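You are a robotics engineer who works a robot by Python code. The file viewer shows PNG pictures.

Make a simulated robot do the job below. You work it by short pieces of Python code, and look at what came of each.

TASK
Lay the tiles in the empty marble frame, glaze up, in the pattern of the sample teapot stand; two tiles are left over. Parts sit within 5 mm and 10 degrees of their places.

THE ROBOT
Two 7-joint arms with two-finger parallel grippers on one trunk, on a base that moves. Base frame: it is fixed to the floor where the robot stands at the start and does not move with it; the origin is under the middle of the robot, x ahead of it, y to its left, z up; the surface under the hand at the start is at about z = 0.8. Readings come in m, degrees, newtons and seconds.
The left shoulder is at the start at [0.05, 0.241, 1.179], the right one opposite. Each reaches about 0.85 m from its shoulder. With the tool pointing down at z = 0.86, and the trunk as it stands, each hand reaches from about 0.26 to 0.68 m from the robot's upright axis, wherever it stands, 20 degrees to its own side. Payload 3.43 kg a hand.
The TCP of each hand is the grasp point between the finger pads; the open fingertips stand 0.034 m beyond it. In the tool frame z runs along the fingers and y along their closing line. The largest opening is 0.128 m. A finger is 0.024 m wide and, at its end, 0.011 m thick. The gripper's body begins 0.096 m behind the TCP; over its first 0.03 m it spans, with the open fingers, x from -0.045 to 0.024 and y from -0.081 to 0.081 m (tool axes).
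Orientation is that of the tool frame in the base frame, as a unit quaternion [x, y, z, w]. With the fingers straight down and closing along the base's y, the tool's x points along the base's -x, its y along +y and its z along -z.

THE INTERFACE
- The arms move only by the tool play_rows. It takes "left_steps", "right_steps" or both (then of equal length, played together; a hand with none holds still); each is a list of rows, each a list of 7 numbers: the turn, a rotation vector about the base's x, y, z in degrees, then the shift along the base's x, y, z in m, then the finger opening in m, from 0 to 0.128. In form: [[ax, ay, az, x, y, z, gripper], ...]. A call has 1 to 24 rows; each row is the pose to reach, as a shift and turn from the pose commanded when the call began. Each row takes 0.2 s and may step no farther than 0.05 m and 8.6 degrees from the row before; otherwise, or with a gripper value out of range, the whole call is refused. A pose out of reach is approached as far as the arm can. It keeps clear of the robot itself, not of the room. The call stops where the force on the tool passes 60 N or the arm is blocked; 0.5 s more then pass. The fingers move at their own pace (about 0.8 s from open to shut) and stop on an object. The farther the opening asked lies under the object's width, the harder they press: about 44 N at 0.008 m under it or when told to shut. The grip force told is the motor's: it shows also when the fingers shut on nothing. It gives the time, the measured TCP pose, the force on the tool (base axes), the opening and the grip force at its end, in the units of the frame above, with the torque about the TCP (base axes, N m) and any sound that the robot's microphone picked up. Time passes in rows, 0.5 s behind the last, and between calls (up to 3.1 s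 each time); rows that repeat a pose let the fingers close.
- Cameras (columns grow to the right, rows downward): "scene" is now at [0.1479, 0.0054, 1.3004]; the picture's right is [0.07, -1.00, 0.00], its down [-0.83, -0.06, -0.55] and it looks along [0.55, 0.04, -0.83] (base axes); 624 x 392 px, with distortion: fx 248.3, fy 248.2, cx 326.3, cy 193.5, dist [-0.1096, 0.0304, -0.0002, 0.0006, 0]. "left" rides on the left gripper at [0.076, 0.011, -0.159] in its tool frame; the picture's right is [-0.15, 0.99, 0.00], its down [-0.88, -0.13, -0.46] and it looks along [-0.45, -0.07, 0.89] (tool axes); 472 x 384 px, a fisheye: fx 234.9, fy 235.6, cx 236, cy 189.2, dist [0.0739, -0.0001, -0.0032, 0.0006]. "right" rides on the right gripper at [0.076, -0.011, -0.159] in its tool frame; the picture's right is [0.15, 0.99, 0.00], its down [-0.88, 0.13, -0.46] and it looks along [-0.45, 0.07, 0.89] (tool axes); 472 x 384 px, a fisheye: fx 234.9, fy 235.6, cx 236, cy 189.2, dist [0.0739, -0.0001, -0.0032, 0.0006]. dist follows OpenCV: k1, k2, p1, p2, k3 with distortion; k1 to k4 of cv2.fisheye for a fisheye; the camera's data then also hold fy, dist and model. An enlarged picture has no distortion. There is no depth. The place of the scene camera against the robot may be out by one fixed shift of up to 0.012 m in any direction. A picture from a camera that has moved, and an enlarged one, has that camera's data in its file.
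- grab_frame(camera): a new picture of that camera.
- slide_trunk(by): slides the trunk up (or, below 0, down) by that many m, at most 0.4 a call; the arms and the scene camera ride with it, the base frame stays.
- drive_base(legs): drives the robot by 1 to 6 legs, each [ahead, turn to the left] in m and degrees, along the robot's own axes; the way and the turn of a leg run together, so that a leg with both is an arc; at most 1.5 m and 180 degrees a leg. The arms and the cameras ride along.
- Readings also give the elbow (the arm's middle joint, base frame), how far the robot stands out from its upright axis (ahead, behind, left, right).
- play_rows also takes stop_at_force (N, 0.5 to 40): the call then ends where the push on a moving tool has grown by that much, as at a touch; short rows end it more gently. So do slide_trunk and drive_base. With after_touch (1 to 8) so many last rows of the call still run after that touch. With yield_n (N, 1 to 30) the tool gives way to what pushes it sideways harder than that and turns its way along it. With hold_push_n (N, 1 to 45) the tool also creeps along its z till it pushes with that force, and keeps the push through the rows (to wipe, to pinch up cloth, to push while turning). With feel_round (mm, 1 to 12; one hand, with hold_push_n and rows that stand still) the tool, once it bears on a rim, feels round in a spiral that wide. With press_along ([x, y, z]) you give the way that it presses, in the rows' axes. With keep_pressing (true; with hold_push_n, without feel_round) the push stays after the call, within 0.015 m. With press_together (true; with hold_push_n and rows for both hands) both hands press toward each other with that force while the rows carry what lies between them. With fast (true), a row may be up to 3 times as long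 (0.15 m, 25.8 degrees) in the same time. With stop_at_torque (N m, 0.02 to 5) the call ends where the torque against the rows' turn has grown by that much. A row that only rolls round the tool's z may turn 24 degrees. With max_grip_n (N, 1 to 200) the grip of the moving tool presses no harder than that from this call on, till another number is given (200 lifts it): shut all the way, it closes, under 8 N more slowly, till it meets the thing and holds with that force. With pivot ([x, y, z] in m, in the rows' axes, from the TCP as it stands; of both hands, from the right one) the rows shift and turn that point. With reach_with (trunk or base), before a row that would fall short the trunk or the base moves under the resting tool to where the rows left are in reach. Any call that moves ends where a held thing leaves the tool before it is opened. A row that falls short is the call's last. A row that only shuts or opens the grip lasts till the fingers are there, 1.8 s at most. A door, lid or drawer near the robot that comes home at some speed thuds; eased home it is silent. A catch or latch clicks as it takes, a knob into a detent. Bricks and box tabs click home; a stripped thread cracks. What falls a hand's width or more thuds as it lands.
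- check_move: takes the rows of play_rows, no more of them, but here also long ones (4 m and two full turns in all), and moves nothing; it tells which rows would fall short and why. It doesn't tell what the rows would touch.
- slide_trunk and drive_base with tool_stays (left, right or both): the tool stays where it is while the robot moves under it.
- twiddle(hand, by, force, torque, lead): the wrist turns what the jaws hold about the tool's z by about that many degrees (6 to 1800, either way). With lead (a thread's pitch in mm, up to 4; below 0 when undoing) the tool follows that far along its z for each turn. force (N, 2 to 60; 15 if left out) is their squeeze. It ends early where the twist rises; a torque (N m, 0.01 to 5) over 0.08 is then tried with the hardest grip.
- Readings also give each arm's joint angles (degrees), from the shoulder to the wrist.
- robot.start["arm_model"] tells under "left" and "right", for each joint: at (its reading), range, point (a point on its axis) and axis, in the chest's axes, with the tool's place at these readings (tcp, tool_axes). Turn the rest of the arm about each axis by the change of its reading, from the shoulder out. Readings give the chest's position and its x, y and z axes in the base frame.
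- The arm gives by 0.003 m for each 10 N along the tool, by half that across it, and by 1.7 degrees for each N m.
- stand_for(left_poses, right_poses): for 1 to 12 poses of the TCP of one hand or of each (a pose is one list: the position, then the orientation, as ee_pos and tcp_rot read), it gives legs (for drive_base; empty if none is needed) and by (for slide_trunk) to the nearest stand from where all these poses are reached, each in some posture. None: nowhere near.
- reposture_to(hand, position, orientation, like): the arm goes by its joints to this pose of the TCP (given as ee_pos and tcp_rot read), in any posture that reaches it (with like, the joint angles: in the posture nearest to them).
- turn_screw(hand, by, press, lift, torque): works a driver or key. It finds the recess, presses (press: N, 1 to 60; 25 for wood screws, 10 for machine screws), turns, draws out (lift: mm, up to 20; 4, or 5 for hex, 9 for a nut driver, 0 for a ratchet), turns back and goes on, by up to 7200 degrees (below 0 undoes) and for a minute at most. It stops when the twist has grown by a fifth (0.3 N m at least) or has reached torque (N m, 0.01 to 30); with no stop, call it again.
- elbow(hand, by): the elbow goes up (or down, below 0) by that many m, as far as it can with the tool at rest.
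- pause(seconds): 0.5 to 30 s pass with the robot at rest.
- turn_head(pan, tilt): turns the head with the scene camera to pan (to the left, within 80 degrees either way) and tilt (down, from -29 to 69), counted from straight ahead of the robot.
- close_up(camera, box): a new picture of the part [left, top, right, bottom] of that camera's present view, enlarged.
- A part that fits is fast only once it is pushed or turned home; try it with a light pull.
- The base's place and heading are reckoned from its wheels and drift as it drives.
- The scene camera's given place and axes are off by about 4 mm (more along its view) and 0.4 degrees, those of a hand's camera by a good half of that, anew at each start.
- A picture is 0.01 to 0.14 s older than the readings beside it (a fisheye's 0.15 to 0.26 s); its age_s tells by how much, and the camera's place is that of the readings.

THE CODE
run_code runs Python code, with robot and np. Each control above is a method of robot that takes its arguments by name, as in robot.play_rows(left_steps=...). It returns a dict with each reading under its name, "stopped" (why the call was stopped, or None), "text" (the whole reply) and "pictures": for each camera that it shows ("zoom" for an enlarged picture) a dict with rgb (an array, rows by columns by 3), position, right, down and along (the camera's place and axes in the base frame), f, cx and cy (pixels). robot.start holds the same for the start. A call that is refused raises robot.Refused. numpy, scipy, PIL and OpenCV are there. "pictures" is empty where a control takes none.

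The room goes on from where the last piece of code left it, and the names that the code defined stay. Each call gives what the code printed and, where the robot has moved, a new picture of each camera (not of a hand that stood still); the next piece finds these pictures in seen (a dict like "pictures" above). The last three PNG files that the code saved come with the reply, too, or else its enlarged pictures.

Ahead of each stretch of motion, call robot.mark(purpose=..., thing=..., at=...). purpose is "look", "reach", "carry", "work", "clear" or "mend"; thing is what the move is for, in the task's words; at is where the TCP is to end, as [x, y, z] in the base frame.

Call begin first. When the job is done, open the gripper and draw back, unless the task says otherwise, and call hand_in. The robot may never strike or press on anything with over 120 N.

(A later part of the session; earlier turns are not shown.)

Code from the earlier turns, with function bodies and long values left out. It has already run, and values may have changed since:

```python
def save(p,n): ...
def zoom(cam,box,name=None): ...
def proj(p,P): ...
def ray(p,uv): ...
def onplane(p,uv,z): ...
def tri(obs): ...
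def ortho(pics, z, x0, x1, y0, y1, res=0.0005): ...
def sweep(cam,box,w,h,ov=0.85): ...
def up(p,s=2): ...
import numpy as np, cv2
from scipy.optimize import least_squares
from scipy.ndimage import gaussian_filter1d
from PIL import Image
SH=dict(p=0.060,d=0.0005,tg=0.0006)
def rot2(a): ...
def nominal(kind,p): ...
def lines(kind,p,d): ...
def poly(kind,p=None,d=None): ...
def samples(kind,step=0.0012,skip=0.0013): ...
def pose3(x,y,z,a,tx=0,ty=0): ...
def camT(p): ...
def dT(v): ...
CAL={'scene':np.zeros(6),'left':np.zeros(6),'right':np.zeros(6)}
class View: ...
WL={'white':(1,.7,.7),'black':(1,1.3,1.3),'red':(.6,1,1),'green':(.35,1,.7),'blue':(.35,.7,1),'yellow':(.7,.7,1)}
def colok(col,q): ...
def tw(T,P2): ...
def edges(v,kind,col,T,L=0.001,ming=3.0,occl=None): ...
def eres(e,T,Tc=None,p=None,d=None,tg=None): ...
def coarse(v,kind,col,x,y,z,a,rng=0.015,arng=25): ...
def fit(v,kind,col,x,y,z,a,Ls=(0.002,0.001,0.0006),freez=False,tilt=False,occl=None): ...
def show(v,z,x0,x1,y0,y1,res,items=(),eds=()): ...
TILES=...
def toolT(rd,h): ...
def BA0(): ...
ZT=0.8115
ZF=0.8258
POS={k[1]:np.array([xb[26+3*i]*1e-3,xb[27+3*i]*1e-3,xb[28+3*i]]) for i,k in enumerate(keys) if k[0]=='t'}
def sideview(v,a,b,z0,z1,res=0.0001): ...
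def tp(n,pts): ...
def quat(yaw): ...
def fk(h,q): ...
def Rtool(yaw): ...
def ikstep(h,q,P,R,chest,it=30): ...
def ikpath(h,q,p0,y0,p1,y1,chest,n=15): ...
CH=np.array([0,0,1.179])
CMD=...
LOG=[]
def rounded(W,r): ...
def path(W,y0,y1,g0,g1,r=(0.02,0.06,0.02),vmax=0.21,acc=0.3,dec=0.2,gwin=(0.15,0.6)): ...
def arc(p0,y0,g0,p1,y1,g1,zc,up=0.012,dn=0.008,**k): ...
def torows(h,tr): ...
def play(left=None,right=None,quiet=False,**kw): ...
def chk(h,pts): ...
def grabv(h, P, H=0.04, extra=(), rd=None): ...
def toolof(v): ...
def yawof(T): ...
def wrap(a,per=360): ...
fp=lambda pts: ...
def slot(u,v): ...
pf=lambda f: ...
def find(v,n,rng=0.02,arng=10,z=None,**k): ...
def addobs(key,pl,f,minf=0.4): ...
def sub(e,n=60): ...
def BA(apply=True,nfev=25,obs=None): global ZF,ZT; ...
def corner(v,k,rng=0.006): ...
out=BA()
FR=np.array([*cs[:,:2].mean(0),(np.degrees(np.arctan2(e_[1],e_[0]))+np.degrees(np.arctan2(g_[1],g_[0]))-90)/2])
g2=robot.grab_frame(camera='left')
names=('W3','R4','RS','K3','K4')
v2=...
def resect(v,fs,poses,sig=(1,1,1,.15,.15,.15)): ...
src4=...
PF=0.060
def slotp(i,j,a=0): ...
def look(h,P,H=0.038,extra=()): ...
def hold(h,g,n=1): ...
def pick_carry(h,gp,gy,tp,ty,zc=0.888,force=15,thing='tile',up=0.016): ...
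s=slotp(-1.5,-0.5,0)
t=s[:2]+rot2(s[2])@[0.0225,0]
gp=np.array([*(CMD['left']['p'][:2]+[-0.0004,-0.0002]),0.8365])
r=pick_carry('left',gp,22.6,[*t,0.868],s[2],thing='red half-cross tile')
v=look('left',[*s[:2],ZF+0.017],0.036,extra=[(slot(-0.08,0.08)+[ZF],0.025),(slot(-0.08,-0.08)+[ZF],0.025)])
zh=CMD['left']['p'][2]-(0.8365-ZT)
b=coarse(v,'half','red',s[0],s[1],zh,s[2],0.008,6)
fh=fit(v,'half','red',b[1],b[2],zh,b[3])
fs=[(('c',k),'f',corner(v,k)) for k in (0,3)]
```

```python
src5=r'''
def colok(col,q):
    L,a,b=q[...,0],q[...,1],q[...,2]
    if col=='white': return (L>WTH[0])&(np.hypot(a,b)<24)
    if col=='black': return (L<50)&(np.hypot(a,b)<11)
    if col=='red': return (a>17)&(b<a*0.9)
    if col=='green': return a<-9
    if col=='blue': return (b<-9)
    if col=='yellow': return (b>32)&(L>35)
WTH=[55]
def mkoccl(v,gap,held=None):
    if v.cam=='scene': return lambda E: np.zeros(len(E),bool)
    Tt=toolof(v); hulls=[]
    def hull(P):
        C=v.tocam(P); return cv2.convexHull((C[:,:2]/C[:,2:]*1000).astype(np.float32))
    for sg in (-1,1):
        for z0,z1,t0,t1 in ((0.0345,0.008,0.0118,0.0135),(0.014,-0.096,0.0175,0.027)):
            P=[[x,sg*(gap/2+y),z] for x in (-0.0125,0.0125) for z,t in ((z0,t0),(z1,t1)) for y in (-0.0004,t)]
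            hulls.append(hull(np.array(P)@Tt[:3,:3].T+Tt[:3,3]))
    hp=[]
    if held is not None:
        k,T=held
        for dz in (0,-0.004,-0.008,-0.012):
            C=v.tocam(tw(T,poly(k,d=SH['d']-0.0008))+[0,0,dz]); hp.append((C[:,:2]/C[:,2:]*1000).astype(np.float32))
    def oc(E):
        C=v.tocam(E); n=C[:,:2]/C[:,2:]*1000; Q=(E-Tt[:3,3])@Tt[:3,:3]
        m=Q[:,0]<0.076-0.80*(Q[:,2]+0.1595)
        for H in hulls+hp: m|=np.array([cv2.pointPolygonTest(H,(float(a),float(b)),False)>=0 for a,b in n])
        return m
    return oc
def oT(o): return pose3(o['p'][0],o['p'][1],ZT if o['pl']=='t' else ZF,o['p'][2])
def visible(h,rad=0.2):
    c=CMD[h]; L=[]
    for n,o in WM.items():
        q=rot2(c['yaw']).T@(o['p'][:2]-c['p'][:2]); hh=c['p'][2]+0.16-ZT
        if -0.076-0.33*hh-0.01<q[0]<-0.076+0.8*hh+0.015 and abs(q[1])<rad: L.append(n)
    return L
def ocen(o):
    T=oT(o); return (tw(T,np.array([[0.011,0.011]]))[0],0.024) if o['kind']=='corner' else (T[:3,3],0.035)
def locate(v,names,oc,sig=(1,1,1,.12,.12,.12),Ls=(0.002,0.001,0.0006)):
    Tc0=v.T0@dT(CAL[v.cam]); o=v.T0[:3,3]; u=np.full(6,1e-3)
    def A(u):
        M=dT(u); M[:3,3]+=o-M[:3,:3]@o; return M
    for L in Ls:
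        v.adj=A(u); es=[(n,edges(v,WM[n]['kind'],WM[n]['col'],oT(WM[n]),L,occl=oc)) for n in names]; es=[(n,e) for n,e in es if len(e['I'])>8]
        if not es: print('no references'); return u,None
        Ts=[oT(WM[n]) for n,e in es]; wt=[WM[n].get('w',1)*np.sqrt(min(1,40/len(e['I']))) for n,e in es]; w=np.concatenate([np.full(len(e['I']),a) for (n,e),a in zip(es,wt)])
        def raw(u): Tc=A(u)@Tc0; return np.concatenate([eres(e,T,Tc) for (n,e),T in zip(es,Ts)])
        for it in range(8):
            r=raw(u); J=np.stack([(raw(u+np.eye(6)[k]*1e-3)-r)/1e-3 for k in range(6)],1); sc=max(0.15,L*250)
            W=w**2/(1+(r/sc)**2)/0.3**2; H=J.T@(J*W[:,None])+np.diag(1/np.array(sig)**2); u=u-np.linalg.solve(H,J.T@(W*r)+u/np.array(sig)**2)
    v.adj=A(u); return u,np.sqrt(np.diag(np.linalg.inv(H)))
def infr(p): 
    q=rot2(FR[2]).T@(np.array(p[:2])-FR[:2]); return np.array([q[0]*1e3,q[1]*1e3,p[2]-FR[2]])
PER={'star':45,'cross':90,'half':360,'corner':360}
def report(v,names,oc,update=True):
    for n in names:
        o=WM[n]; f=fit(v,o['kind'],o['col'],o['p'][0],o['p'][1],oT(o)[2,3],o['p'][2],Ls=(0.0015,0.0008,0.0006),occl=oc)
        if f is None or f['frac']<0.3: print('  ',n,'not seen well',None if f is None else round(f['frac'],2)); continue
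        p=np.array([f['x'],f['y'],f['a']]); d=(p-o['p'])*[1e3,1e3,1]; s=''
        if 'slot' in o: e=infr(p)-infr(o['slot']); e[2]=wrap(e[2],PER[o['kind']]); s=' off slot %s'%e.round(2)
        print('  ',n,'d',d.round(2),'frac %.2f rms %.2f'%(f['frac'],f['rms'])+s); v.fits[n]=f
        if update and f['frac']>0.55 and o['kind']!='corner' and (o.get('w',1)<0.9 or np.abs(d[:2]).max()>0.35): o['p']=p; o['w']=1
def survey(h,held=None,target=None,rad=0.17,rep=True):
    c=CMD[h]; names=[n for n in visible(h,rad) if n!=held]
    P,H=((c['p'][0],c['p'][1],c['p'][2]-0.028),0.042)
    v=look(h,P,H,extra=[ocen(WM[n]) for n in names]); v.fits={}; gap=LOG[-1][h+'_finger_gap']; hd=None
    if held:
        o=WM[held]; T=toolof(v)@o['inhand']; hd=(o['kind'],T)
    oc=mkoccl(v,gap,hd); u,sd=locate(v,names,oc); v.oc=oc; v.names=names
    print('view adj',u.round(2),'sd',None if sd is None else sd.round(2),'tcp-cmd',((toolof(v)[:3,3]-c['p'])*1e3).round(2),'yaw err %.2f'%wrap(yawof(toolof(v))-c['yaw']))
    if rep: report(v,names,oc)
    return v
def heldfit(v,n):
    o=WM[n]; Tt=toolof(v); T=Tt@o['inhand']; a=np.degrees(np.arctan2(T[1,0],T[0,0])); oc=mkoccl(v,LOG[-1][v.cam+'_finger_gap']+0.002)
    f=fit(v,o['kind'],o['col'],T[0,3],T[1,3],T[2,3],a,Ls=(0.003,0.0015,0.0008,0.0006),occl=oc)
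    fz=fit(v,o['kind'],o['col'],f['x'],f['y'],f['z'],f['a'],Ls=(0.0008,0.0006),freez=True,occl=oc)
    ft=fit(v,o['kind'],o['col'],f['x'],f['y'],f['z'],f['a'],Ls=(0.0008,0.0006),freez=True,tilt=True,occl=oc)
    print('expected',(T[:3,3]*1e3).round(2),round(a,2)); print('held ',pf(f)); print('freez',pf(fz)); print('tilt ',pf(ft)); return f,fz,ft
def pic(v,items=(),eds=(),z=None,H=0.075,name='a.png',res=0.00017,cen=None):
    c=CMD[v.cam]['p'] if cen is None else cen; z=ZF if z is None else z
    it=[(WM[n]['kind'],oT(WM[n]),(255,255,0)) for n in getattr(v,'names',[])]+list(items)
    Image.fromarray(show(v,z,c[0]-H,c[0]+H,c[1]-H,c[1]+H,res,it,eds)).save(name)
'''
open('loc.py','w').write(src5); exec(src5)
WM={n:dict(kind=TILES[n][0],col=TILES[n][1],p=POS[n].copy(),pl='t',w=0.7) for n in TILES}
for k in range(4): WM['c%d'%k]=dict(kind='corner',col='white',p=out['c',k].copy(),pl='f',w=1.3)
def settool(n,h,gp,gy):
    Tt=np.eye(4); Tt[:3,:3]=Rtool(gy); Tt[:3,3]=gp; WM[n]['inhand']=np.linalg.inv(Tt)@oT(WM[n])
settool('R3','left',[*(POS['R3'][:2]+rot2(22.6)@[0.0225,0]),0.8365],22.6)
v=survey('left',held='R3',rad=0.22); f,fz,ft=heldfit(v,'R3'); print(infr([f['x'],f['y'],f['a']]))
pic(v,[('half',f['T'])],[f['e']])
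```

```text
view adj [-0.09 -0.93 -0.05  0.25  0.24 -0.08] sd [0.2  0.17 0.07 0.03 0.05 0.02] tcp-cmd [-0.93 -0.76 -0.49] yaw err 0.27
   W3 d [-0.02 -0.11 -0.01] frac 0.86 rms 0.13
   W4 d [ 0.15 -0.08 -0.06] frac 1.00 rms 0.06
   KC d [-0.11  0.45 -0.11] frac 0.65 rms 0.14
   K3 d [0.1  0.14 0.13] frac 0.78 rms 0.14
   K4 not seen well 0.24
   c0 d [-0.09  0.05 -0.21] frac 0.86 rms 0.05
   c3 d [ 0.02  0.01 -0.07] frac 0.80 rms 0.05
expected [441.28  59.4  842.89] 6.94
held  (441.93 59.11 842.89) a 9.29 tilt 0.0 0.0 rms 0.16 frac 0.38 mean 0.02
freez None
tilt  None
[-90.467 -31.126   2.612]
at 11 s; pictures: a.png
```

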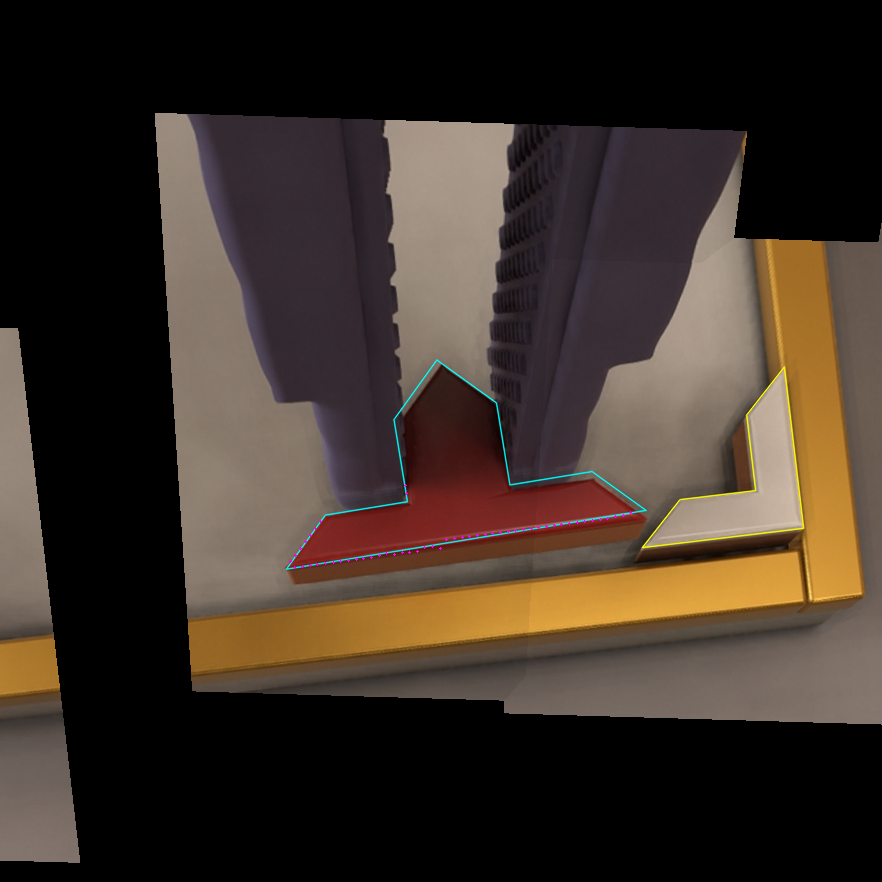

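```python
src6=r'''
from scipy.ndimage import uniform_filter1d
def edges(v,kind,col,T,L=0.001,ming=1.5,occl=None):
    P,N,I=samples(kind); st=0.00005; ss=np.arange(-L-0.0013,L+0.0011,st)
    Q=P[:,None,:]+N[:,None,:]*ss[None,:,None]; W=tw(T,Q)
    lab,ok=v.sample(W,True,True); ok=ok.all(1)
    dist=np.linalg.norm(v.T()[:3,3]-T[:3,3]); px=dist/max(p['f'] for p in v.pics)
    X=lab*np.array(WL[col],np.float32)
    g=gaussian_filter1d(X,max(0.8*px/st,1.5),axis=1,order=1,mode='nearest'); g=np.linalg.norm(g,axis=2)*px/st
    Xi=np.roll(uniform_filter1d(X,8,axis=1),20,1); Xo=np.roll(uniform_filter1d(X,8,axis=1),-8,1); wide=np.linalg.norm(Xi-Xo,axis=2)
    ck=colok(col,lab); cin=np.roll(ck,20,1)|np.roll(ck,14,1)
    gg=np.sqrt(g)*wide*(g>=np.roll(g,1,1))*(g>=np.roll(g,-1,1))*(np.abs(ss)<=L)*cin*np.exp(-0.5*(ss/(1.3*L))**2)
    if col in('red','green','blue','yellow'): gg*=np.where(np.roll(ck,-8,1),0.25,1)
    j=gg.argmax(1); r=np.arange(len(j)); j=np.clip(j,1,len(ss)-2)
    a,b,c=g[r,j-1],g[r,j],g[r,j+1]; ok&=(gg[r,j]>0)&(b>ming)&(wide[r,j]>4)
    sub_=np.clip(0.5*(a-c)/(a-2*b+c-1e-9),-.5,.5); s=ss[j]+sub_*st
    E=tw(T,P+N*s[:,None])
    if occl is not None: ok&=~occl(E)
    C=v.tocam(E); C/=np.linalg.norm(C,axis=1,keepdims=True)
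    return dict(v=v,kind=kind,col=col,rays=C[ok],I=I[ok],n=len(ok))
def mkoccl(v,gap,held=None):
    if v.cam=='scene': return lambda E: np.zeros(len(E),bool)
    hp=[]
    if held is not None:
        k,T=held
        for dz in (0,-0.004,-0.008,-0.012):
            C=v.tocam(tw(T,poly(k,d=SH['d']-0.0012))+[0,0,dz]); hp.append((C[:,:2]/C[:,2:]*1000).astype(np.float32))
    def oc(E):
        Tt=toolof(v); C=v.tocam(E); n=C[:,:2]/C[:,2:]*1000; Q=(E-Tt[:3,3])@Tt[:3,:3]; o=(v.T()[:3,3]-Tt[:3,3])@Tt[:3,:3]
        m=Q[:,0]<0.076-0.80*(Q[:,2]+0.1595)
        t=np.linspace(0.3,1,140)[None,:,None]; S=o+(Q[:,None,:]-o)*t; z=S[...,2]
        th=np.interp(z,[-0.096,0.010,0.014,0.035],[0.027,0.019,0.0135,0.012]); ay=np.abs(S[...,1])-gap/2
        m|=((np.abs(S[...,0])<0.0128)&(z<0.0345)&(ay>-0.0004)&(ay<th)).any(1)
        for H in hp: m|=np.array([cv2.pointPolygonTest(H,(float(a),float(b)),False)>=0 for a,b in n])
        return m
    return oc
def heldfit(v,n):
    o=WM[n]; Tt=toolof(v); T=Tt@o['inhand']; a=np.degrees(np.arctan2(T[1,0],T[0,0])); oc=mkoccl(v,LOG[-1][v.cam+'_finger_gap'])
    f=fit(v,o['kind'],o['col'],T[0,3],T[1,3],T[2,3],a,Ls=(0.0025,0.0015,0.001,0.0006),occl=oc)
    fz=fit(v,o['kind'],o['col'],f['x'],f['y'],f['z'],f['a'],Ls=(0.0008,0.0006),freez=True,occl=oc)
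    ft=fit(v,o['kind'],o['col'],f['x'],f['y'],f['z'],f['a'],Ls=(0.0008,0.0006),freez=True,tilt=True,occl=oc)
    print('expected',(T[:3,3]*1e3).round(2),round(a,2)); print('held ',pf(f)); print('freez',pf(fz)); print('tilt ',pf(ft)); return f,fz,ft
'''
open('loc2.py','w').write(src6); exec(src6)
v=survey('left',held='R3',rad=0.22); f,fz,ft=heldfit(v,'R3'); print(infr([f['x'],f['y'],f['a']]))
pic(v,[('half',f['T'])],[f['e']])
```

```text
view adj [-0.1  -0.88 -0.05  0.24  0.23 -0.08] sd [0.16 0.13 0.06 0.03 0.04 0.01] tcp-cmd [-0.9  -0.75 -0.47] yaw err 0.27
   W3 d [-0.01 -0.06  0.03] frac 0.89 rms 0.13
   W4 d [ 0.08 -0.03  0.01] frac 1.00 rms 0.06
   KC d [-0.04  0.13 -0.39] frac 0.69 rms 0.16
   K3 d [-0.07  0.51 -0.22] frac 0.85 rms 0.13
   K4 not seen well 0.29
   c0 d [-0.06  0.04 -0.16] frac 0.80 rms 0.10
   c3 d [-0.31 -0.05 -0.07] frac 0.78 rms 0.12
expected [441.3  59.4 842.9] 6.94
held  (441.32 59.13 842.90) a 7.69 tilt 0.0 0.0 rms 0.04 frac 0.71 mean 0.00
freez (441.26 59.14 843.06) a 7.71 tilt 0.0 0.0 rms 0.04 frac 0.71 mean -0.00
tilt  (441.04 58.96 843.94) a 8.48 tilt 2.2 1.6 rms 0.04 frac 0.71 mean 0.00
[-91.072 -31.027   1.02 ]
at 11 s; pictures: a.png
```

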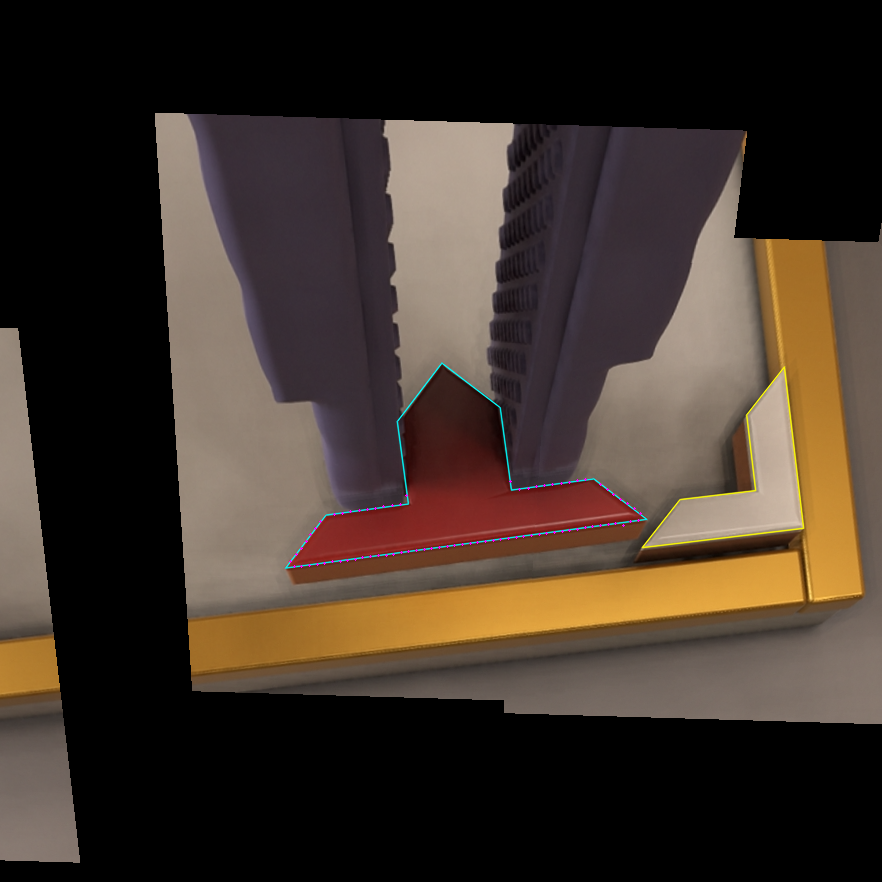

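```python
src7=r'''
def setdown(h,n,v,f,tgt,zend,guard=5,step=0.003):
    c=CMD[h]; Tt=toolof(v); da=wrap(tgt[2]-f['a'],PER[WM[n]['kind']])
    newt=tgt[:2]+rot2(da)@(Tt[:2,3]-[f['x'],f['y']]); d=newt-Tt[:2,3]
    WM[n]['inhand']=np.linalg.inv(Tt)@f['T']
    print('correction mm',(d*1e3).round(2),'deg %.2f'%da)
    xy=c['p'][:2]+d; y=c['yaw']+da; z0=c['p'][2]
    robot.mark(purpose='carry',thing=NAME(n),at=[float(xy[0]),float(xy[1]),float(zend)])
    zs=[z0-0.0008,z0-0.002]; k=int(np.ceil((zs[-1]-zend-0.001)/step)); zs+=list(np.linspace(zs[-1],zend+0.001,k+1)[1:])+[zend]
    return play(**{h:[(np.array([*xy,z]),y,0.) for z in zs]},stop_at_force=guard)
def NAME(n): o=WM[n]; return '%s %s tile'%(o['col'],{'half':'half-cross'}.get(o['kind'],o['kind']))
def laid(n,tgt,p=None): WM[n].update(pl='f',slot=tgt.copy(),p=(tgt if p is None else np.array(p)).copy(),w=0.5)
'''
open('job2.py','w').write(src7); exec(src7)
tgt=slotp(-1.5+0.002,-0.5,0)
r=setdown('left','R3',v,f,tgt,0.8512)
v=survey('left',held='R3',rad=0.22); f,fz,ft=heldfit(v,'R3'); print(infr([f['x'],f['y'],f['a']]))
pic(v,[('half',f['T'])],[f['e']])
```

```text
correction mm [1.11 0.76] deg -1.02
left rows 8 t 12.5 cmd [465.7  63.7 851.2] yaw 5.7 err mm [ 1.3 -0.3 -0.4] deg [-0.11 -0.12  0.19] F [0.2, 0.2, 0.0] gap 0.0154 gf 12.2 q [88.2, 20.1, -104.9, 89.6, 88.4, -74.2, 75.9]
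view adj [-0.52  0.17  0.12 -0.07  0.03 -0.03] sd [0.14 0.11 0.06 0.02 0.04 0.01] tcp-cmd [-0.46  0.13  0.02] yaw err 0.27
   W3 d [-0.02  0.05 -0.03] frac 0.86 rms 0.13
   W4 d [-0.01 -0.05  0.02] frac 1.00 rms 0.07
   KC d [ 0.02  0.18 -0.51] frac 0.65 rms 0.16
   K3 d [0.04 0.   0.04] frac 0.85 rms 0.15
   c0 d [-0.04  0.06 -0.23] frac 1.00 rms 0.03
   c3 d [-0.41 -0.09 -0.05] frac 0.82 rms 0.15
expected [442.98  61.06 826.47] 6.68
held  (443.01 61.04 826.47) a 6.76 tilt 0.0 0.0 rms 0.07 frac 0.82 mean 0.00
freez (442.98 61.04 826.56) a 6.76 tilt 0.0 0.0 rms 0.07 frac 0.82 mean 0.00
tilt  (443.11 61.13 826.05) a 6.33 tilt -1.2 -1.4 rms 0.05 frac 0.82 mean -0.01
[-89.17  -29.332   0.086]
at 13 s; pictures: scene, left, a.png
```

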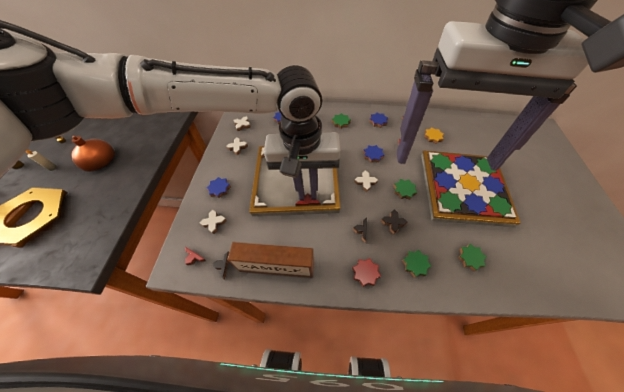

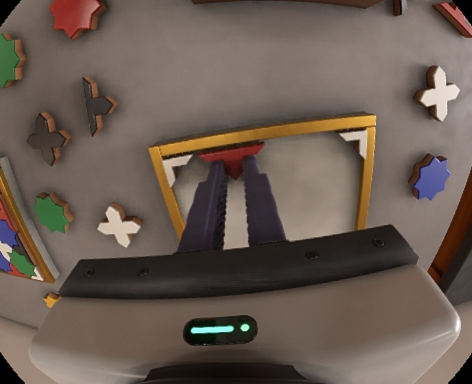

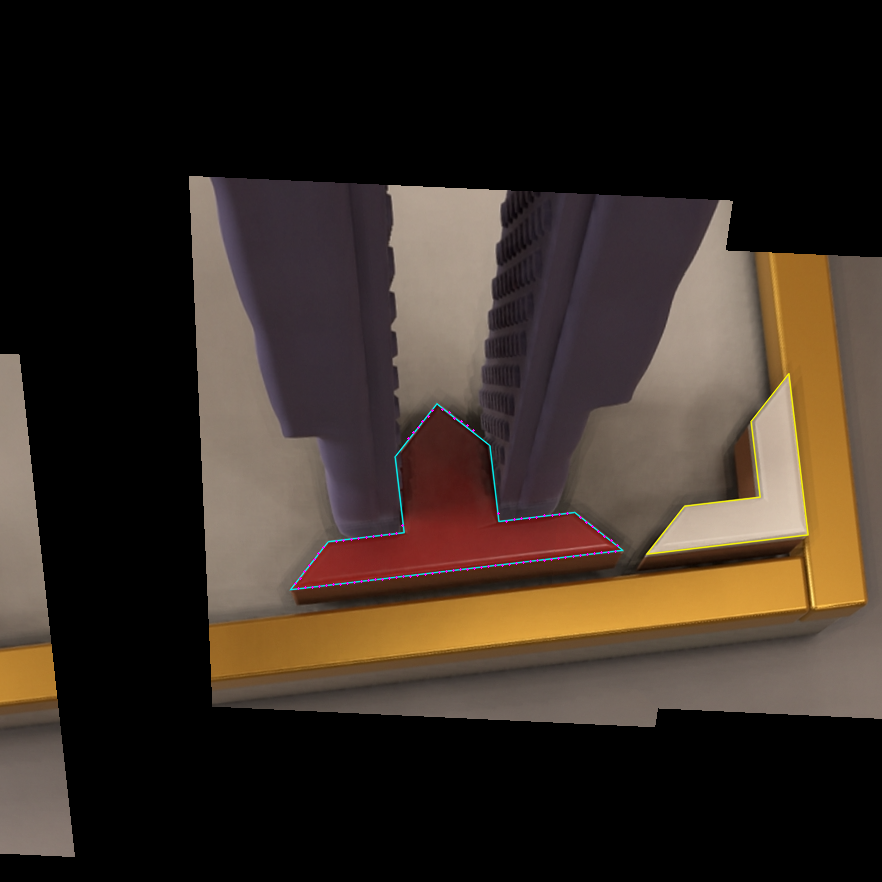

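```python
def trim(h,n,v,f,tgt,zend,gain=1.0,rows=2):
    c=CMD[h]; Tt=toolof(v); da=wrap(tgt[2]-f['a'],PER[WM[n]['kind']])
    newt=tgt[:2]+rot2(da)@(Tt[:2,3]-[f['x'],f['y']]); d=(newt-Tt[:2,3])*gain
    WM[n]['inhand']=np.linalg.inv(Tt)@f['T']; print('trim mm',(d*1e3).round(2),'deg %.2f'%da)
    xy=c['p'][:2]+d; y=c['yaw']+da*gain; z0=c['p'][2]
    return [(np.array([*xy,z]),y,0.) for z in np.linspace(z0,zend,rows+1)[1:]]
tgt=slotp(-1.5,-0.5,0)
r=play(left=trim('left','R3',v,f,tgt,0.8507))
v=survey('left',held='R3',rad=0.22,rep=False); f,fz,ft=heldfit(v,'R3'); print(infr([f['x'],f['y'],f['a']]))
pic(v,[('half',f['T'])],[f['e']])
```

```text
trim mm [-0.74 -0.79] deg -0.09
left rows 2 t 13.1 cmd [465.   62.9 850.7] yaw 5.6 err mm [-0.3 -1.5  0.1] deg [-0.11 -0.12  0.28] F [0.2, -0.8, 0.7] gap 0.0154 gf 12.7 q [88.2, 19.9, -104.9, 89.7, 88.3, -74.3, 76.2]
view adj [ 0.67  0.51 -0.59 -0.11 -0.1  -0.03] sd [0.14 0.12 0.06 0.02 0.04 0.01] tcp-cmd [ 0.61 -0.38 -0.29] yaw err 0.36
expected [443.33  59.74 825.66] 6.77
held  (443.32 59.74 825.66) a 6.81 tilt 0.0 0.0 rms 0.05 frac 0.76 mean -0.01
freez (443.37 59.74 825.53) a 6.82 tilt 0.0 0.0 rms 0.05 frac 0.76 mean -0.01
tilt  (443.33 59.69 825.67) a 6.96 tilt 0.5 0.1 rms 0.06 frac 0.78 mean -0.01
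[-89.006 -30.658   0.138]
at 13 s; pictures: scene, a.png
```

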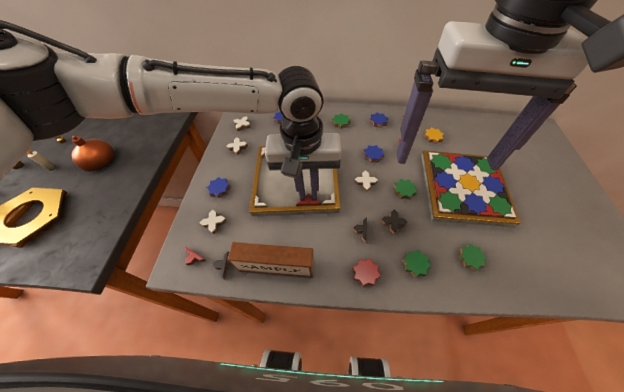

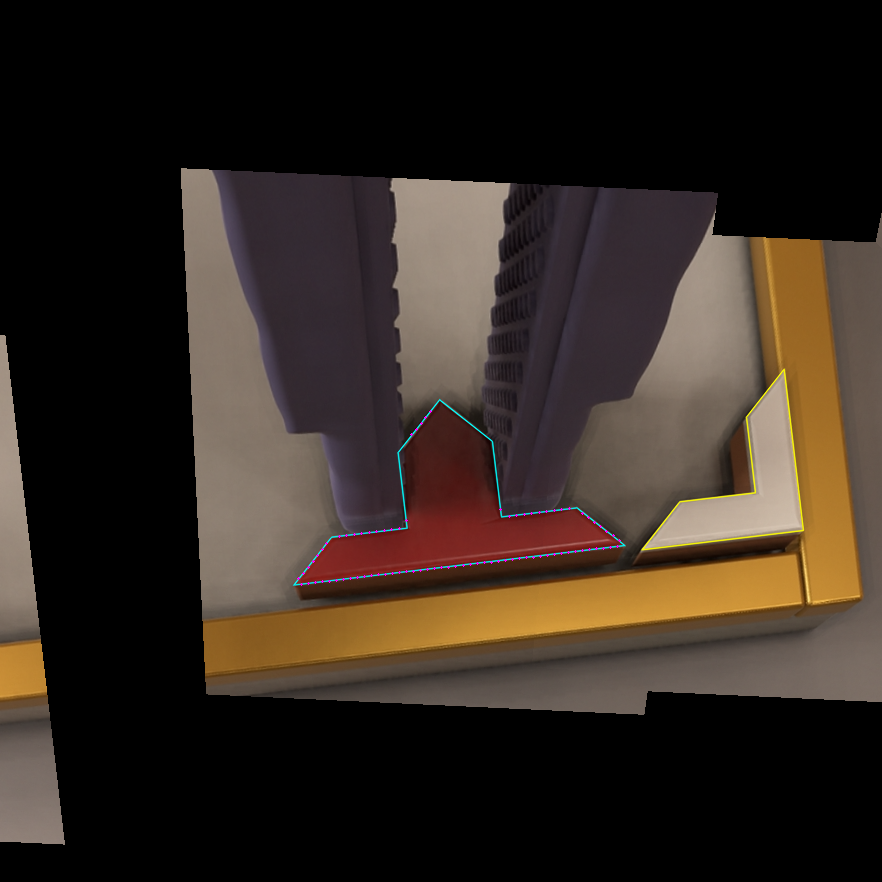

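```python
print(r['text'])
r=robot.pause(seconds=0.5); LOG.append(r); print(r['clock'],r['left_ee_pos'],r['left_ft_force'],r['left_joint angles'])
v=survey('left',held='R3',rad=0.22,rep=False); f,fz,ft=heldfit(v,'R3'); print(infr([f['x'],f['y'],f['a']]), v.base['age_s'])
pic(v,[('half',f['T'])],[f['e']])
```

```text
clock: 13.1
left_ee_pos: [0.4647, 0.0614, 0.8508]
left_tcp_rot: [-0.051, 0.999, -0.001, 0.001]
left_ft_force: [0.2, -0.8, 0.7]
left_ft_torque: [0.03, 0.03, 0.0]
left_finger_gap: 0.0154
left_grip_force: 12.7
left_joint angles: [88.2, 19.9, -104.9, 89.7, 88.3, -74.3, 76.2]
left_elbow: [0.3486, 0.3272, 1.1668]
right_ee_pos: [0.4089, -0.1611, 1.0601]
right_tcp_rot: [0.0, 1.0, 0.0, 0.0]
right_ft_force: [0.5, 0.8, 0.1]
right_ft_torque: [0.01, 0.04, 0.0]
right_finger_gap: 0.128
right_grip_force: 0.0
right_joint angles: [100.0, 40.9, -80.7, 109.2, -77.4, 102.3, -109.6]
right_elbow: [0.2935, -0.4279, 1.2275]
left joints allow a turn about the tool's z of: [240.0, -90.0]
trunk travel left (down, up): [-0.35, 0.051]
robot x, y, heading: [-0.0006, -0.0025, 0.2]
stands out: [0.511, 0.28, 0.394, 0.491]
chest position: [-0.0003, 0.0012, 1.1808]
chest axes: [[1.0, 0.0, 0.0], [0.0, 1.0, 0.0], [0.0, 0.0, 1.0]]
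head pan, tilt: [4.0, 56.3]
13.6 [0.4646, 0.0614, 0.8508] [-0.1, -0.1, -0.8] [88.2, 19.9, -104.9, 89.7, 88.3, -74.3, 76.2]
view adj [-0.32 -0.04 -0.59 -0.12 -0.12 -0.04] sd [0.15 0.12 0.06 0.02 0.04 0.01] tcp-cmd [-0.37 -0.99 -0.27] yaw err 0.33
expected [442.36  59.14 825.67] 6.73
held  (442.35 59.12 825.67) a 6.75 tilt 0.0 0.0 rms 0.08 frac 0.82 mean 0.01
freez (442.28 59.12 825.88) a 6.74 tilt 0.0 0.0 rms 0.07 frac 0.83 mean -0.00
tilt  (442.47 59.23 825.17) a 6.26 tilt -1.4 -1.4 rms 0.06 frac 0.83 mean -0.02
[-90.048 -31.161   0.075] 0.168
at 14 s; pictures: scene, a.png
```

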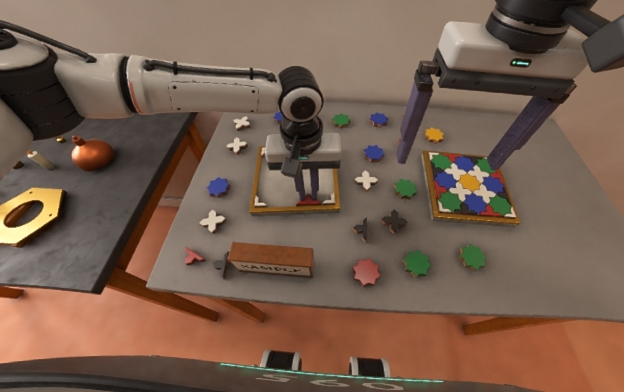

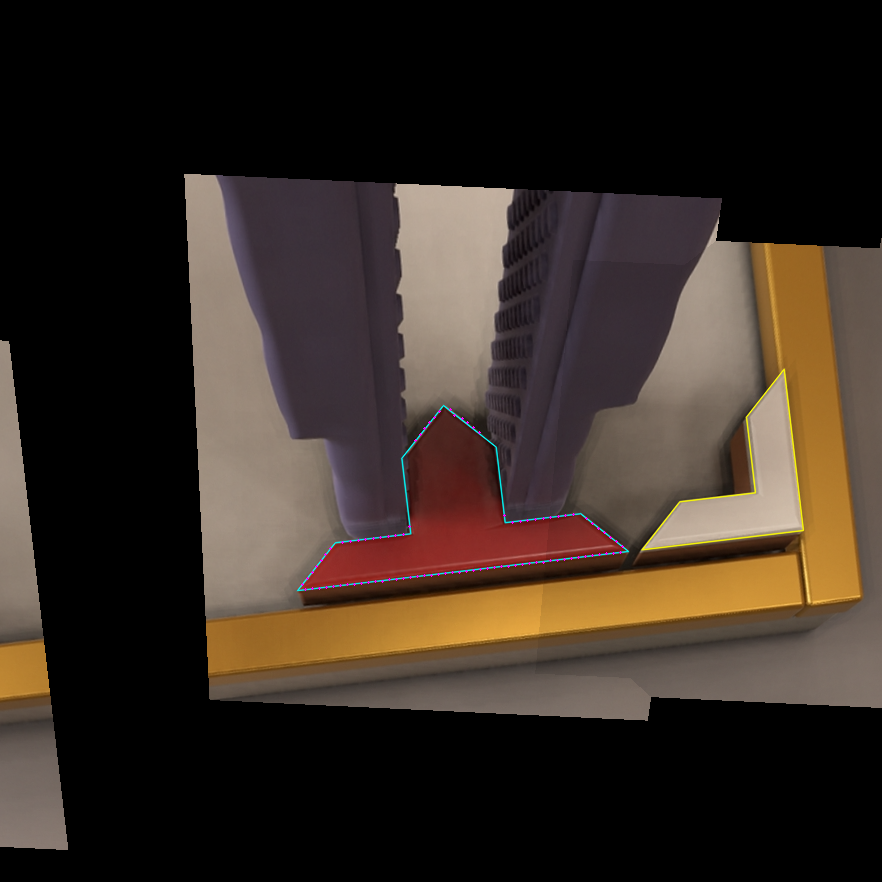

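```python
tr=trim('left','R3',v,f,tgt,0.8509,gain=0.8,rows=3)
r=play(left=tr+[tr[-1]]*2)
v=survey('left',held='R3',rad=0.22,rep=False); f,fz,ft=heldfit(v,'R3'); print(infr([f['x'],f['y'],f['a']]), v.base['age_s'])
pic(v,[('half',f['T'])],[f['e']])
```

```text
trim mm [-0.07  0.9 ] deg -0.08
left rows 5 t 14.7 cmd [464.9  63.8 850.9] yaw 5.5 err mm [ 0.4  0.7 -0.3] deg [-0.11 -0.12  0.34] F [-0.6, 0.4, 0.1] gap 0.0154 gf 12.0 q [88.2, 20.2, -104.9, 89.7, 88.3, -74.3, 75.9]
view adj [-0.17  0.69 -0.97 -0.12 -0.12 -0.1 ] sd [0.14 0.11 0.06 0.02 0.04 0.01] tcp-cmd [ 0.67  0.26 -0.55] yaw err 0.38
expected [443.31  61.27 825.61] 6.74
held  (443.33 61.27 825.61) a 6.68 tilt 0.0 0.0 rms 0.07 frac 0.81 mean 0.01
freez (443.19 61.27 826.02) a 6.68 tilt 0.0 0.0 rms 0.07 frac 0.81 mean -0.01
tilt  (443.38 61.38 825.31) a 6.30 tilt -1.1 -1.3 rms 0.06 frac 0.82 mean -0.01
[-88.826 -29.137   0.006] 0.158
at 15 s; pictures: scene, a.png
```

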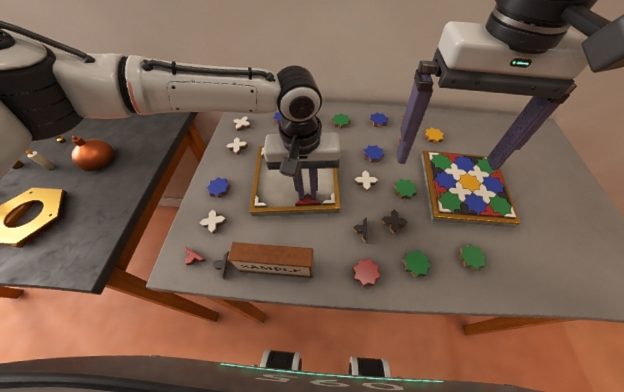

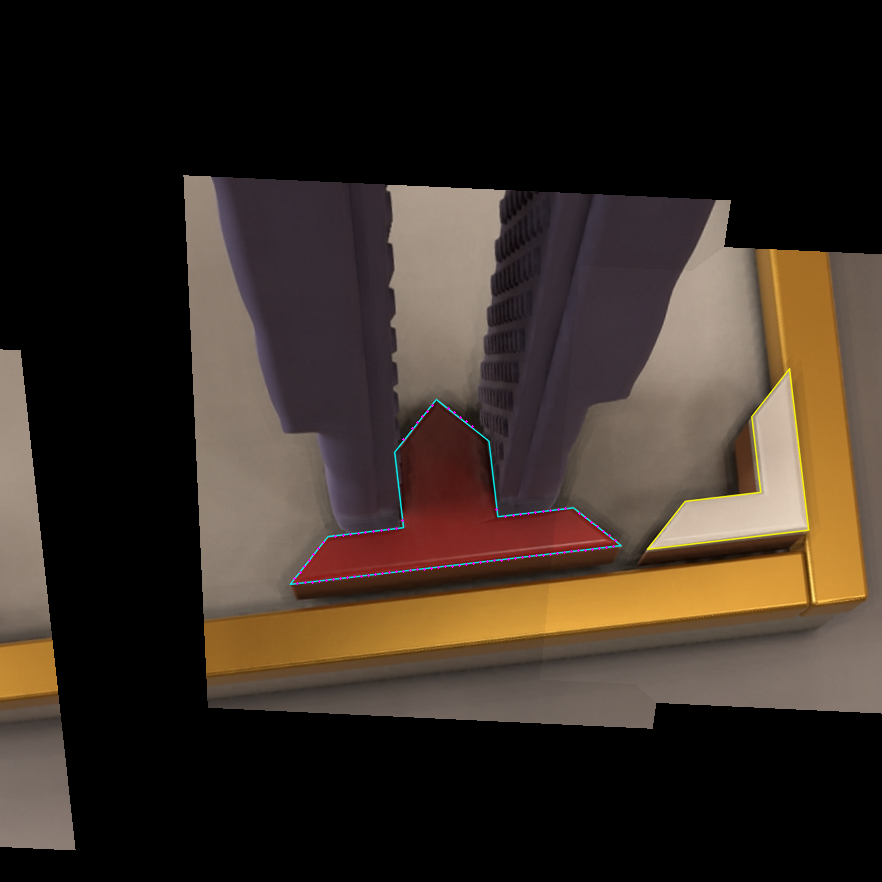

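```python
c=CMD['left']; q0=np.array(r['left_joint angles']); T0,_,_=fk('left',q0)
for d in ([-1.5,-0.6],[-1.5,-0.5],[-0.07,0.9]):
    q1,e=ikstep('left',q0,T0[:3,3]+np.array(d+[0])*1e-3,T0[:3,:3],np.zeros(3)); print(d,(q1-q0).round(3))
d=np.array([-1.5,-0.5,0])*1e-3
tr=[(c['p']+d*k/3,c['yaw'],0.) for k in (1,2,3,3,3)]
r=play(left=tr)
v=survey('left',held='R3',rad=0.22,rep=False); f,fz,ft=heldfit(v,'R3'); print(infr([f['x'],f['y'],f['a']]), v.base['age_s'])
pic(v,[('half',f['T'])],[f['e']])
```

```text
[-1.5, -0.6] [ 0.017  0.007 -0.026  0.318 -0.072  0.01   0.32 ]
[-1.5, -0.5] [ 0.018  0.023 -0.028  0.329 -0.074  0.012  0.314]
[-0.07, 0.9] [ 0.015  0.154 -0.019  0.115 -0.016  0.014 -0.038]
left rows 5 t 15.8 cmd [463.4  63.3 850.9] yaw 5.5 err mm [ 0.9 -2.1 -1.7] deg [-0.11 -0.12  0.34] F [-0.4, -0.3, -0.3] gap 0.0154 gf 12.4 q [88.1, 20.1, -104.9, 90.0, 88.1, -74.3, 76.3]
view adj [-0.36 -0.34 -0.59  0.04 -0.02  0.04] sd [0.13 0.11 0.05 0.02 0.04 0.01] tcp-cmd [ 0.13 -0.39 -0.74] yaw err 0.41
expected [441.29  60.12 825.4 ] 6.77
held  (441.30 60.09 825.40) a 6.74 tilt 0.0 0.0 rms 0.07 frac 0.73 mean -0.02
freez (441.41 60.09 825.07) a 6.75 tilt 0.0 0.0 rms 0.06 frac 0.73 mean -0.01
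tilt  (440.99 59.84 826.61) a 7.88 tilt 2.9 3.0 rms 0.06 frac 0.72 mean 0.00
[-90.976 -30.077   0.069] 0.158
at 16 s; pictures: scene, a.png
```

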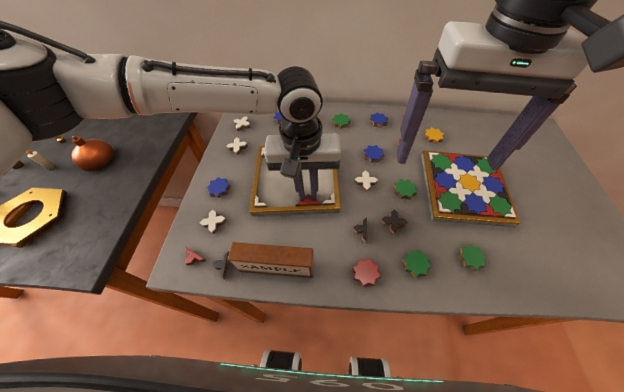

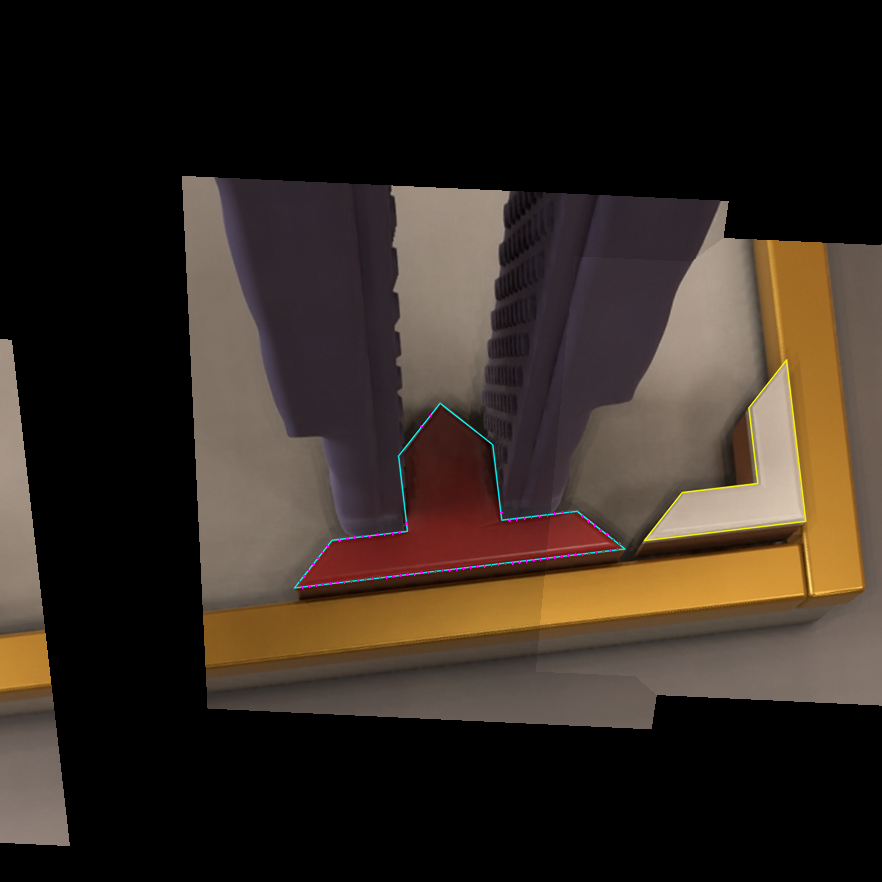

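```python
src8=r'''
def settle(tr,n=1): return list(tr)+[tr[-1]]*n
def release_go(h,gopen,hp,hy,hg,zc,nxt,up=0.018,other=None,**k):
    c=CMD[h]; p=c['p'].copy()
    robot.mark(purpose='clear',thing='laid tile',at=[float(p[0]),float(p[1]),float(p[2]+up)])
    r=play(**{h:hold(h,gopen,1)},quiet=True); print('opened',r[h+'_finger_gap'],r['clock'])
    robot.mark(purpose='reach',thing=nxt,at=list(map(float,hp)))
    kw={h:settle(arc(p,c['yaw'],gopen,hp,hy,hg,zc,up=up,**k))}
    if other: kw.update(other)
    return play(**kw)
def grip(n,mode,yaw):
    o=WM[n]; a=o['p'][2]
    if mode=='stem': xy=o['p'][:2]+rot2(a)@[0.0225,0]; y=yaw+wrap(a-yaw,180)
    elif mode=='basetip': xy=o['p'][:2]+rot2(a)@[0.0149,0]; y=yaw+wrap(a+90-yaw,180)
    elif mode=='cross': xy=o['p'][:2]; y=yaw+wrap(a+45-yaw,90)
    elif mode=='star': xy=o['p'][:2]; y=yaw+wrap(a+22.5-yaw,45)
    return xy.copy(),y
def target_tool(n,xy,y,tgt,yaw):
    o=WM[n]; da=(yaw-y)+wrap(tgt[2]-o['p'][2]-(yaw-y),PER[o['kind']])
    return tgt[:2]+rot2(da)@(xy-o['p'][:2]),y+da
def pick_carry(h,gp,gy,tp,ty,zc=0.888,force=15,thing='tile',up=0.016,via=None):
    c=CMD[h]; gp=np.array(gp); tp=np.array(tp)
    robot.mark(purpose='reach',thing=thing,at=list(map(float,gp)))
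    mid=np.array([gp[0],gp[1],c['p'][2]-0.3*(c['p'][2]-gp[2])])
    tr=path([c['p'],mid,gp],c['yaw'],gy,c['g'],c['g'],r=(0.01,0.01,0.005),dec=0.12)
    tr=[(p,gy,g) for i,(p,y,g) in enumerate(tr)] if abs(gy-c['yaw'])<6 else tr
    r=play(**{h:tr+[(gp,gy,0.)]},max_grip_n=force)
    if r['stopped']: raise RuntimeError('stopped')
    if r[h+'_finger_gap']<0.008 or r[h+'_grip_force']<5: raise RuntimeError('no grip')
    robot.mark(purpose='carry',thing=thing,at=list(map(float,tp)))
    if via is None: t2=arc(gp,gy,0,tp,ty,0,zc,up=up,dn=0.012,dec=0.12)
    else: t2=path([gp,[gp[0],gp[1],zc]]+via+[[tp[0],tp[1],zc],tp],gy,ty,0,0,r=(max(zc-gp[2]-up,0.002),0.05,max(zc-tp[2]-0.012,0.002)),dec=0.12)
    return play(**{h:settle(t2)})
def hoverfit(h,n,rad=0.17,rep=True):
    v=survey(h,rad=rad,rep=False); o=WM[n]
    b=coarse(v,o['kind'],o['col'],o['p'][0],o['p'][1],ZT,o['p'][2],0.01,4) if o['col']!='white' else (1,o['p'][0],o['p'][1],o['p'][2])
    f=fit(v,o['kind'],o['col'],b[1],b[2],ZT,b[3],occl=v.oc); print(n,'coarse %.2f'%b[0],pf(f),'was',o['p']*[1e3,1e3,1])
    if rep: report(v,[m for m in v.names if m!=n and WM[m]['pl']=='f'],v.oc)
    if f and f['frac']>0.45: o['p']=np.array([f['x'],f['y'],f['a']]); o['w']=1
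    pic(v,[(o['kind'],f['T'])] if f else [],[f['e']] if f else [],z=ZT,H=0.06); return v,f
'''
open('job3.py','w').write(src8); exec(src8)
laid('R3',tgt,[f['x'],f['y'],f['a']])
xy,y=grip('K4','stem',90); print(xy,y)
r=release_go('left',0.024,[*xy,0.864],y,0.036,0.925,NAME('K4'))
v,f=hoverfit('left','K4',rad=0.2)
```

```text
[0.295 0.234] 94.16653446387714
opened 0.0246 16.4
left rows 18 t 20.4 cmd [295.5 233.6 864. ] yaw 94.2 err mm [-0.3  0.1  1.4] deg [-0.08 -0.08 -0.12] F [-0.2, -0.4, 0.1] gap 0.0357 gf 0.0 q [92.3, 63.5, -111.7, 137.7, 75.8, -76.1, 169.9]
view adj [ 0.42  0.06  0.69 -0.05  0.06 -0.02] sd [0.27 0.27 0.17 0.06 0.06 0.03] tcp-cmd [ 0.59 -0.42  0.96] yaw err -0.07
K4 coarse 0.67 (297.11 211.08 811.81) a 93.94 tilt 0.0 0.0 rms 0.09 frac 0.88 mean 0.01 was [297.126 211.155  94.167]
   c3 d [ 0.    0.03 -0.08] frac 1.00 rms 0.06
at 20 s; pictures: scene, left, a.png
```

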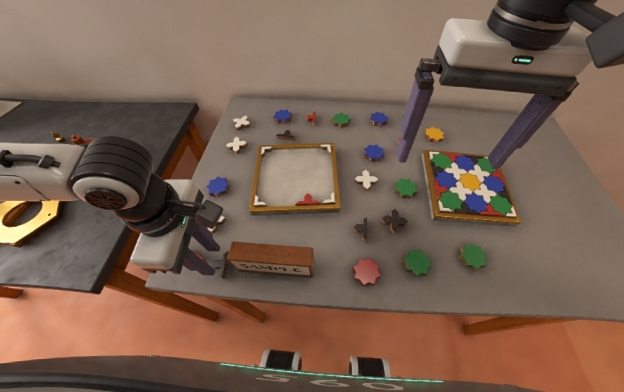

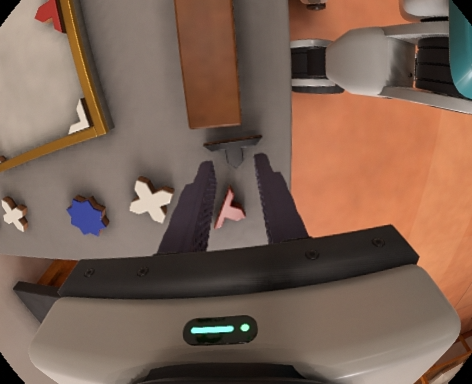

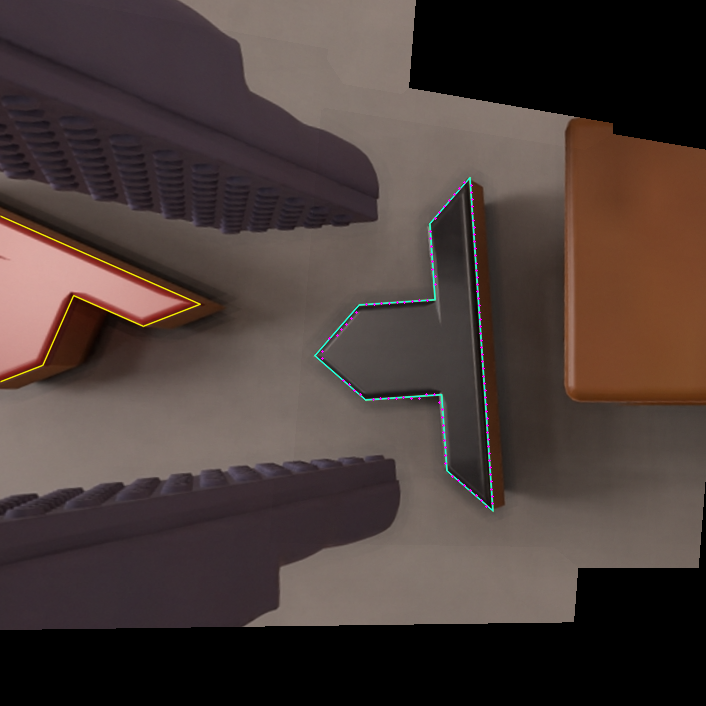

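```python
BODY=[View('left',sweep('left',[280,0,471,150],96,96))]; BODY[0].adj=v.adj; BODY[0].T0=v.T0
zbody=zoom('left',[330,0,471,141])
VS3=View('scene',[zoom('scene',[240,140,350,220])]); f3=fit(VS3,'half','red',*WM['R3']['p'][:2],ZF,WM['R3']['p'][2]); print('R3 by scene',infr([f3['x'],f3['y'],f3['a']]))
ZG={'stem':0.8365}
def fetch(h,n,mode,tgt,yawp,zg,via=None,zc=0.888,hov=0.017):
    xy,y=grip(n,mode,CMD[h]['yaw']); txy,ty=target_tool(n,xy,y,tgt,yawp); print('grip',xy,y,'->',txy,ty)
    settool(n,h,[*xy,zg],y); WM[n]['zg']=zg; WM[n]['tgt']=tgt; off=OFF[h]
    r=pick_carry(h,[*(xy-off[:2]),zg-off[2]],y,[*(txy-off[:2]),zg-off[2]+ZF-ZT+hov],ty,zc=zc,thing=NAME(n),via=via)
    return atslot(h,n)
def atslot(h,n,rad=0.2,rep=True):
    v=survey(h,held=n,rad=rad,rep=False)
    if rep: report(v,[m for m in v.names if WM[m]['pl']=='f'],v.oc)
    f,fz,ft=heldfit(v,n); e=infr([f['x'],f['y'],f['a']])-infr(WM[n]['tgt']); e[2]=wrap(e[2],PER[WM[n]['kind']]); print('held minus target (frame axes)',e.round(2),'top above laid tops %.2f'%((f['z']-ZF)*1e3))
    pic(v,[(WM[n]['kind'],f['T'])],[f['e']]); ERR.append((h,CMD[h]['p'].copy(),(toolof(v)[:3,3]-CMD[h]['p'])*1e3)); return v,f
ERR=[]; OFF={'left':np.zeros(3),'right':np.zeros(3)}
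v,f=fetch('left','K4','stem',slotp(-1.5-0.008,0.5,0),6.7,0.8365,via=[[0.385,0.232,0.888]])
Image.fromarray(up(zbody)).save('b.png')
```

```text
R3 by scene [-87.905 -31.805  -0.459]
grip [0.296 0.234] 93.94359245263975 -> [0.457 0.122] 6.67355153526394
left rows 5 t 23.4 cmd [295.6 233.5 836.5] yaw 93.9 err mm [-1.2  0.1  0. ] deg [0.   0.   0.11] F [-1.2, 0.0, 0.7] gap 0.0158 gf 12.6 q [88.2, 62.0, -114.6, 135.6, 70.1, -72.6, 170.9]
left rows 18 t 27.1 cmd [457.2 122.4 867.7] yaw 6.7 err mm [ 0.6 -0.7 -2.6] deg [-0.22 -0.13  0.09] F [-1.1, 0.3, -0.4] gap 0.0157 gf 12.4 q [91.3, 30.6, -105.9, 98.0, 88.9, -74.4, 74.0]
view adj [-0.04 -1.09  0.67 -0.07  0.06 -0.08] sd [0.19 0.14 0.06 0.03 0.05 0.02] tcp-cmd [ 0.06 -1.57  0.12] yaw err -0.02
   R3 d [-0.28  0.1  -0.52] frac 0.97 rms 0.07 off slot [-1.25  0.05 -0.45]
   c0 d [-0.07  0.09 -0.31] frac 1.00 rms 0.07
   c3 d [-0.36 -0.08  0.  ] frac 0.88 rms 0.16
expected [434.95 118.08 843.08] 6.66
held  (435.39 118.01 843.08) a 6.43 tilt 0.0 0.0 rms 0.13 frac 0.72 mean 0.08
freez (434.91 118.07 844.52) a 6.42 tilt 0.0 0.0 rms 0.14 frac 0.80 mean 0.03
tilt  (434.91 118.11 844.51) a 6.35 tilt -0.3 0.0 rms 0.14 frac 0.80 mean 0.03
held minus target (frame axes) [ 0.36 -1.86 -0.24] top above laid tops 17.06
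at 27 s; pictures: scene, left, a.png, b.png
```

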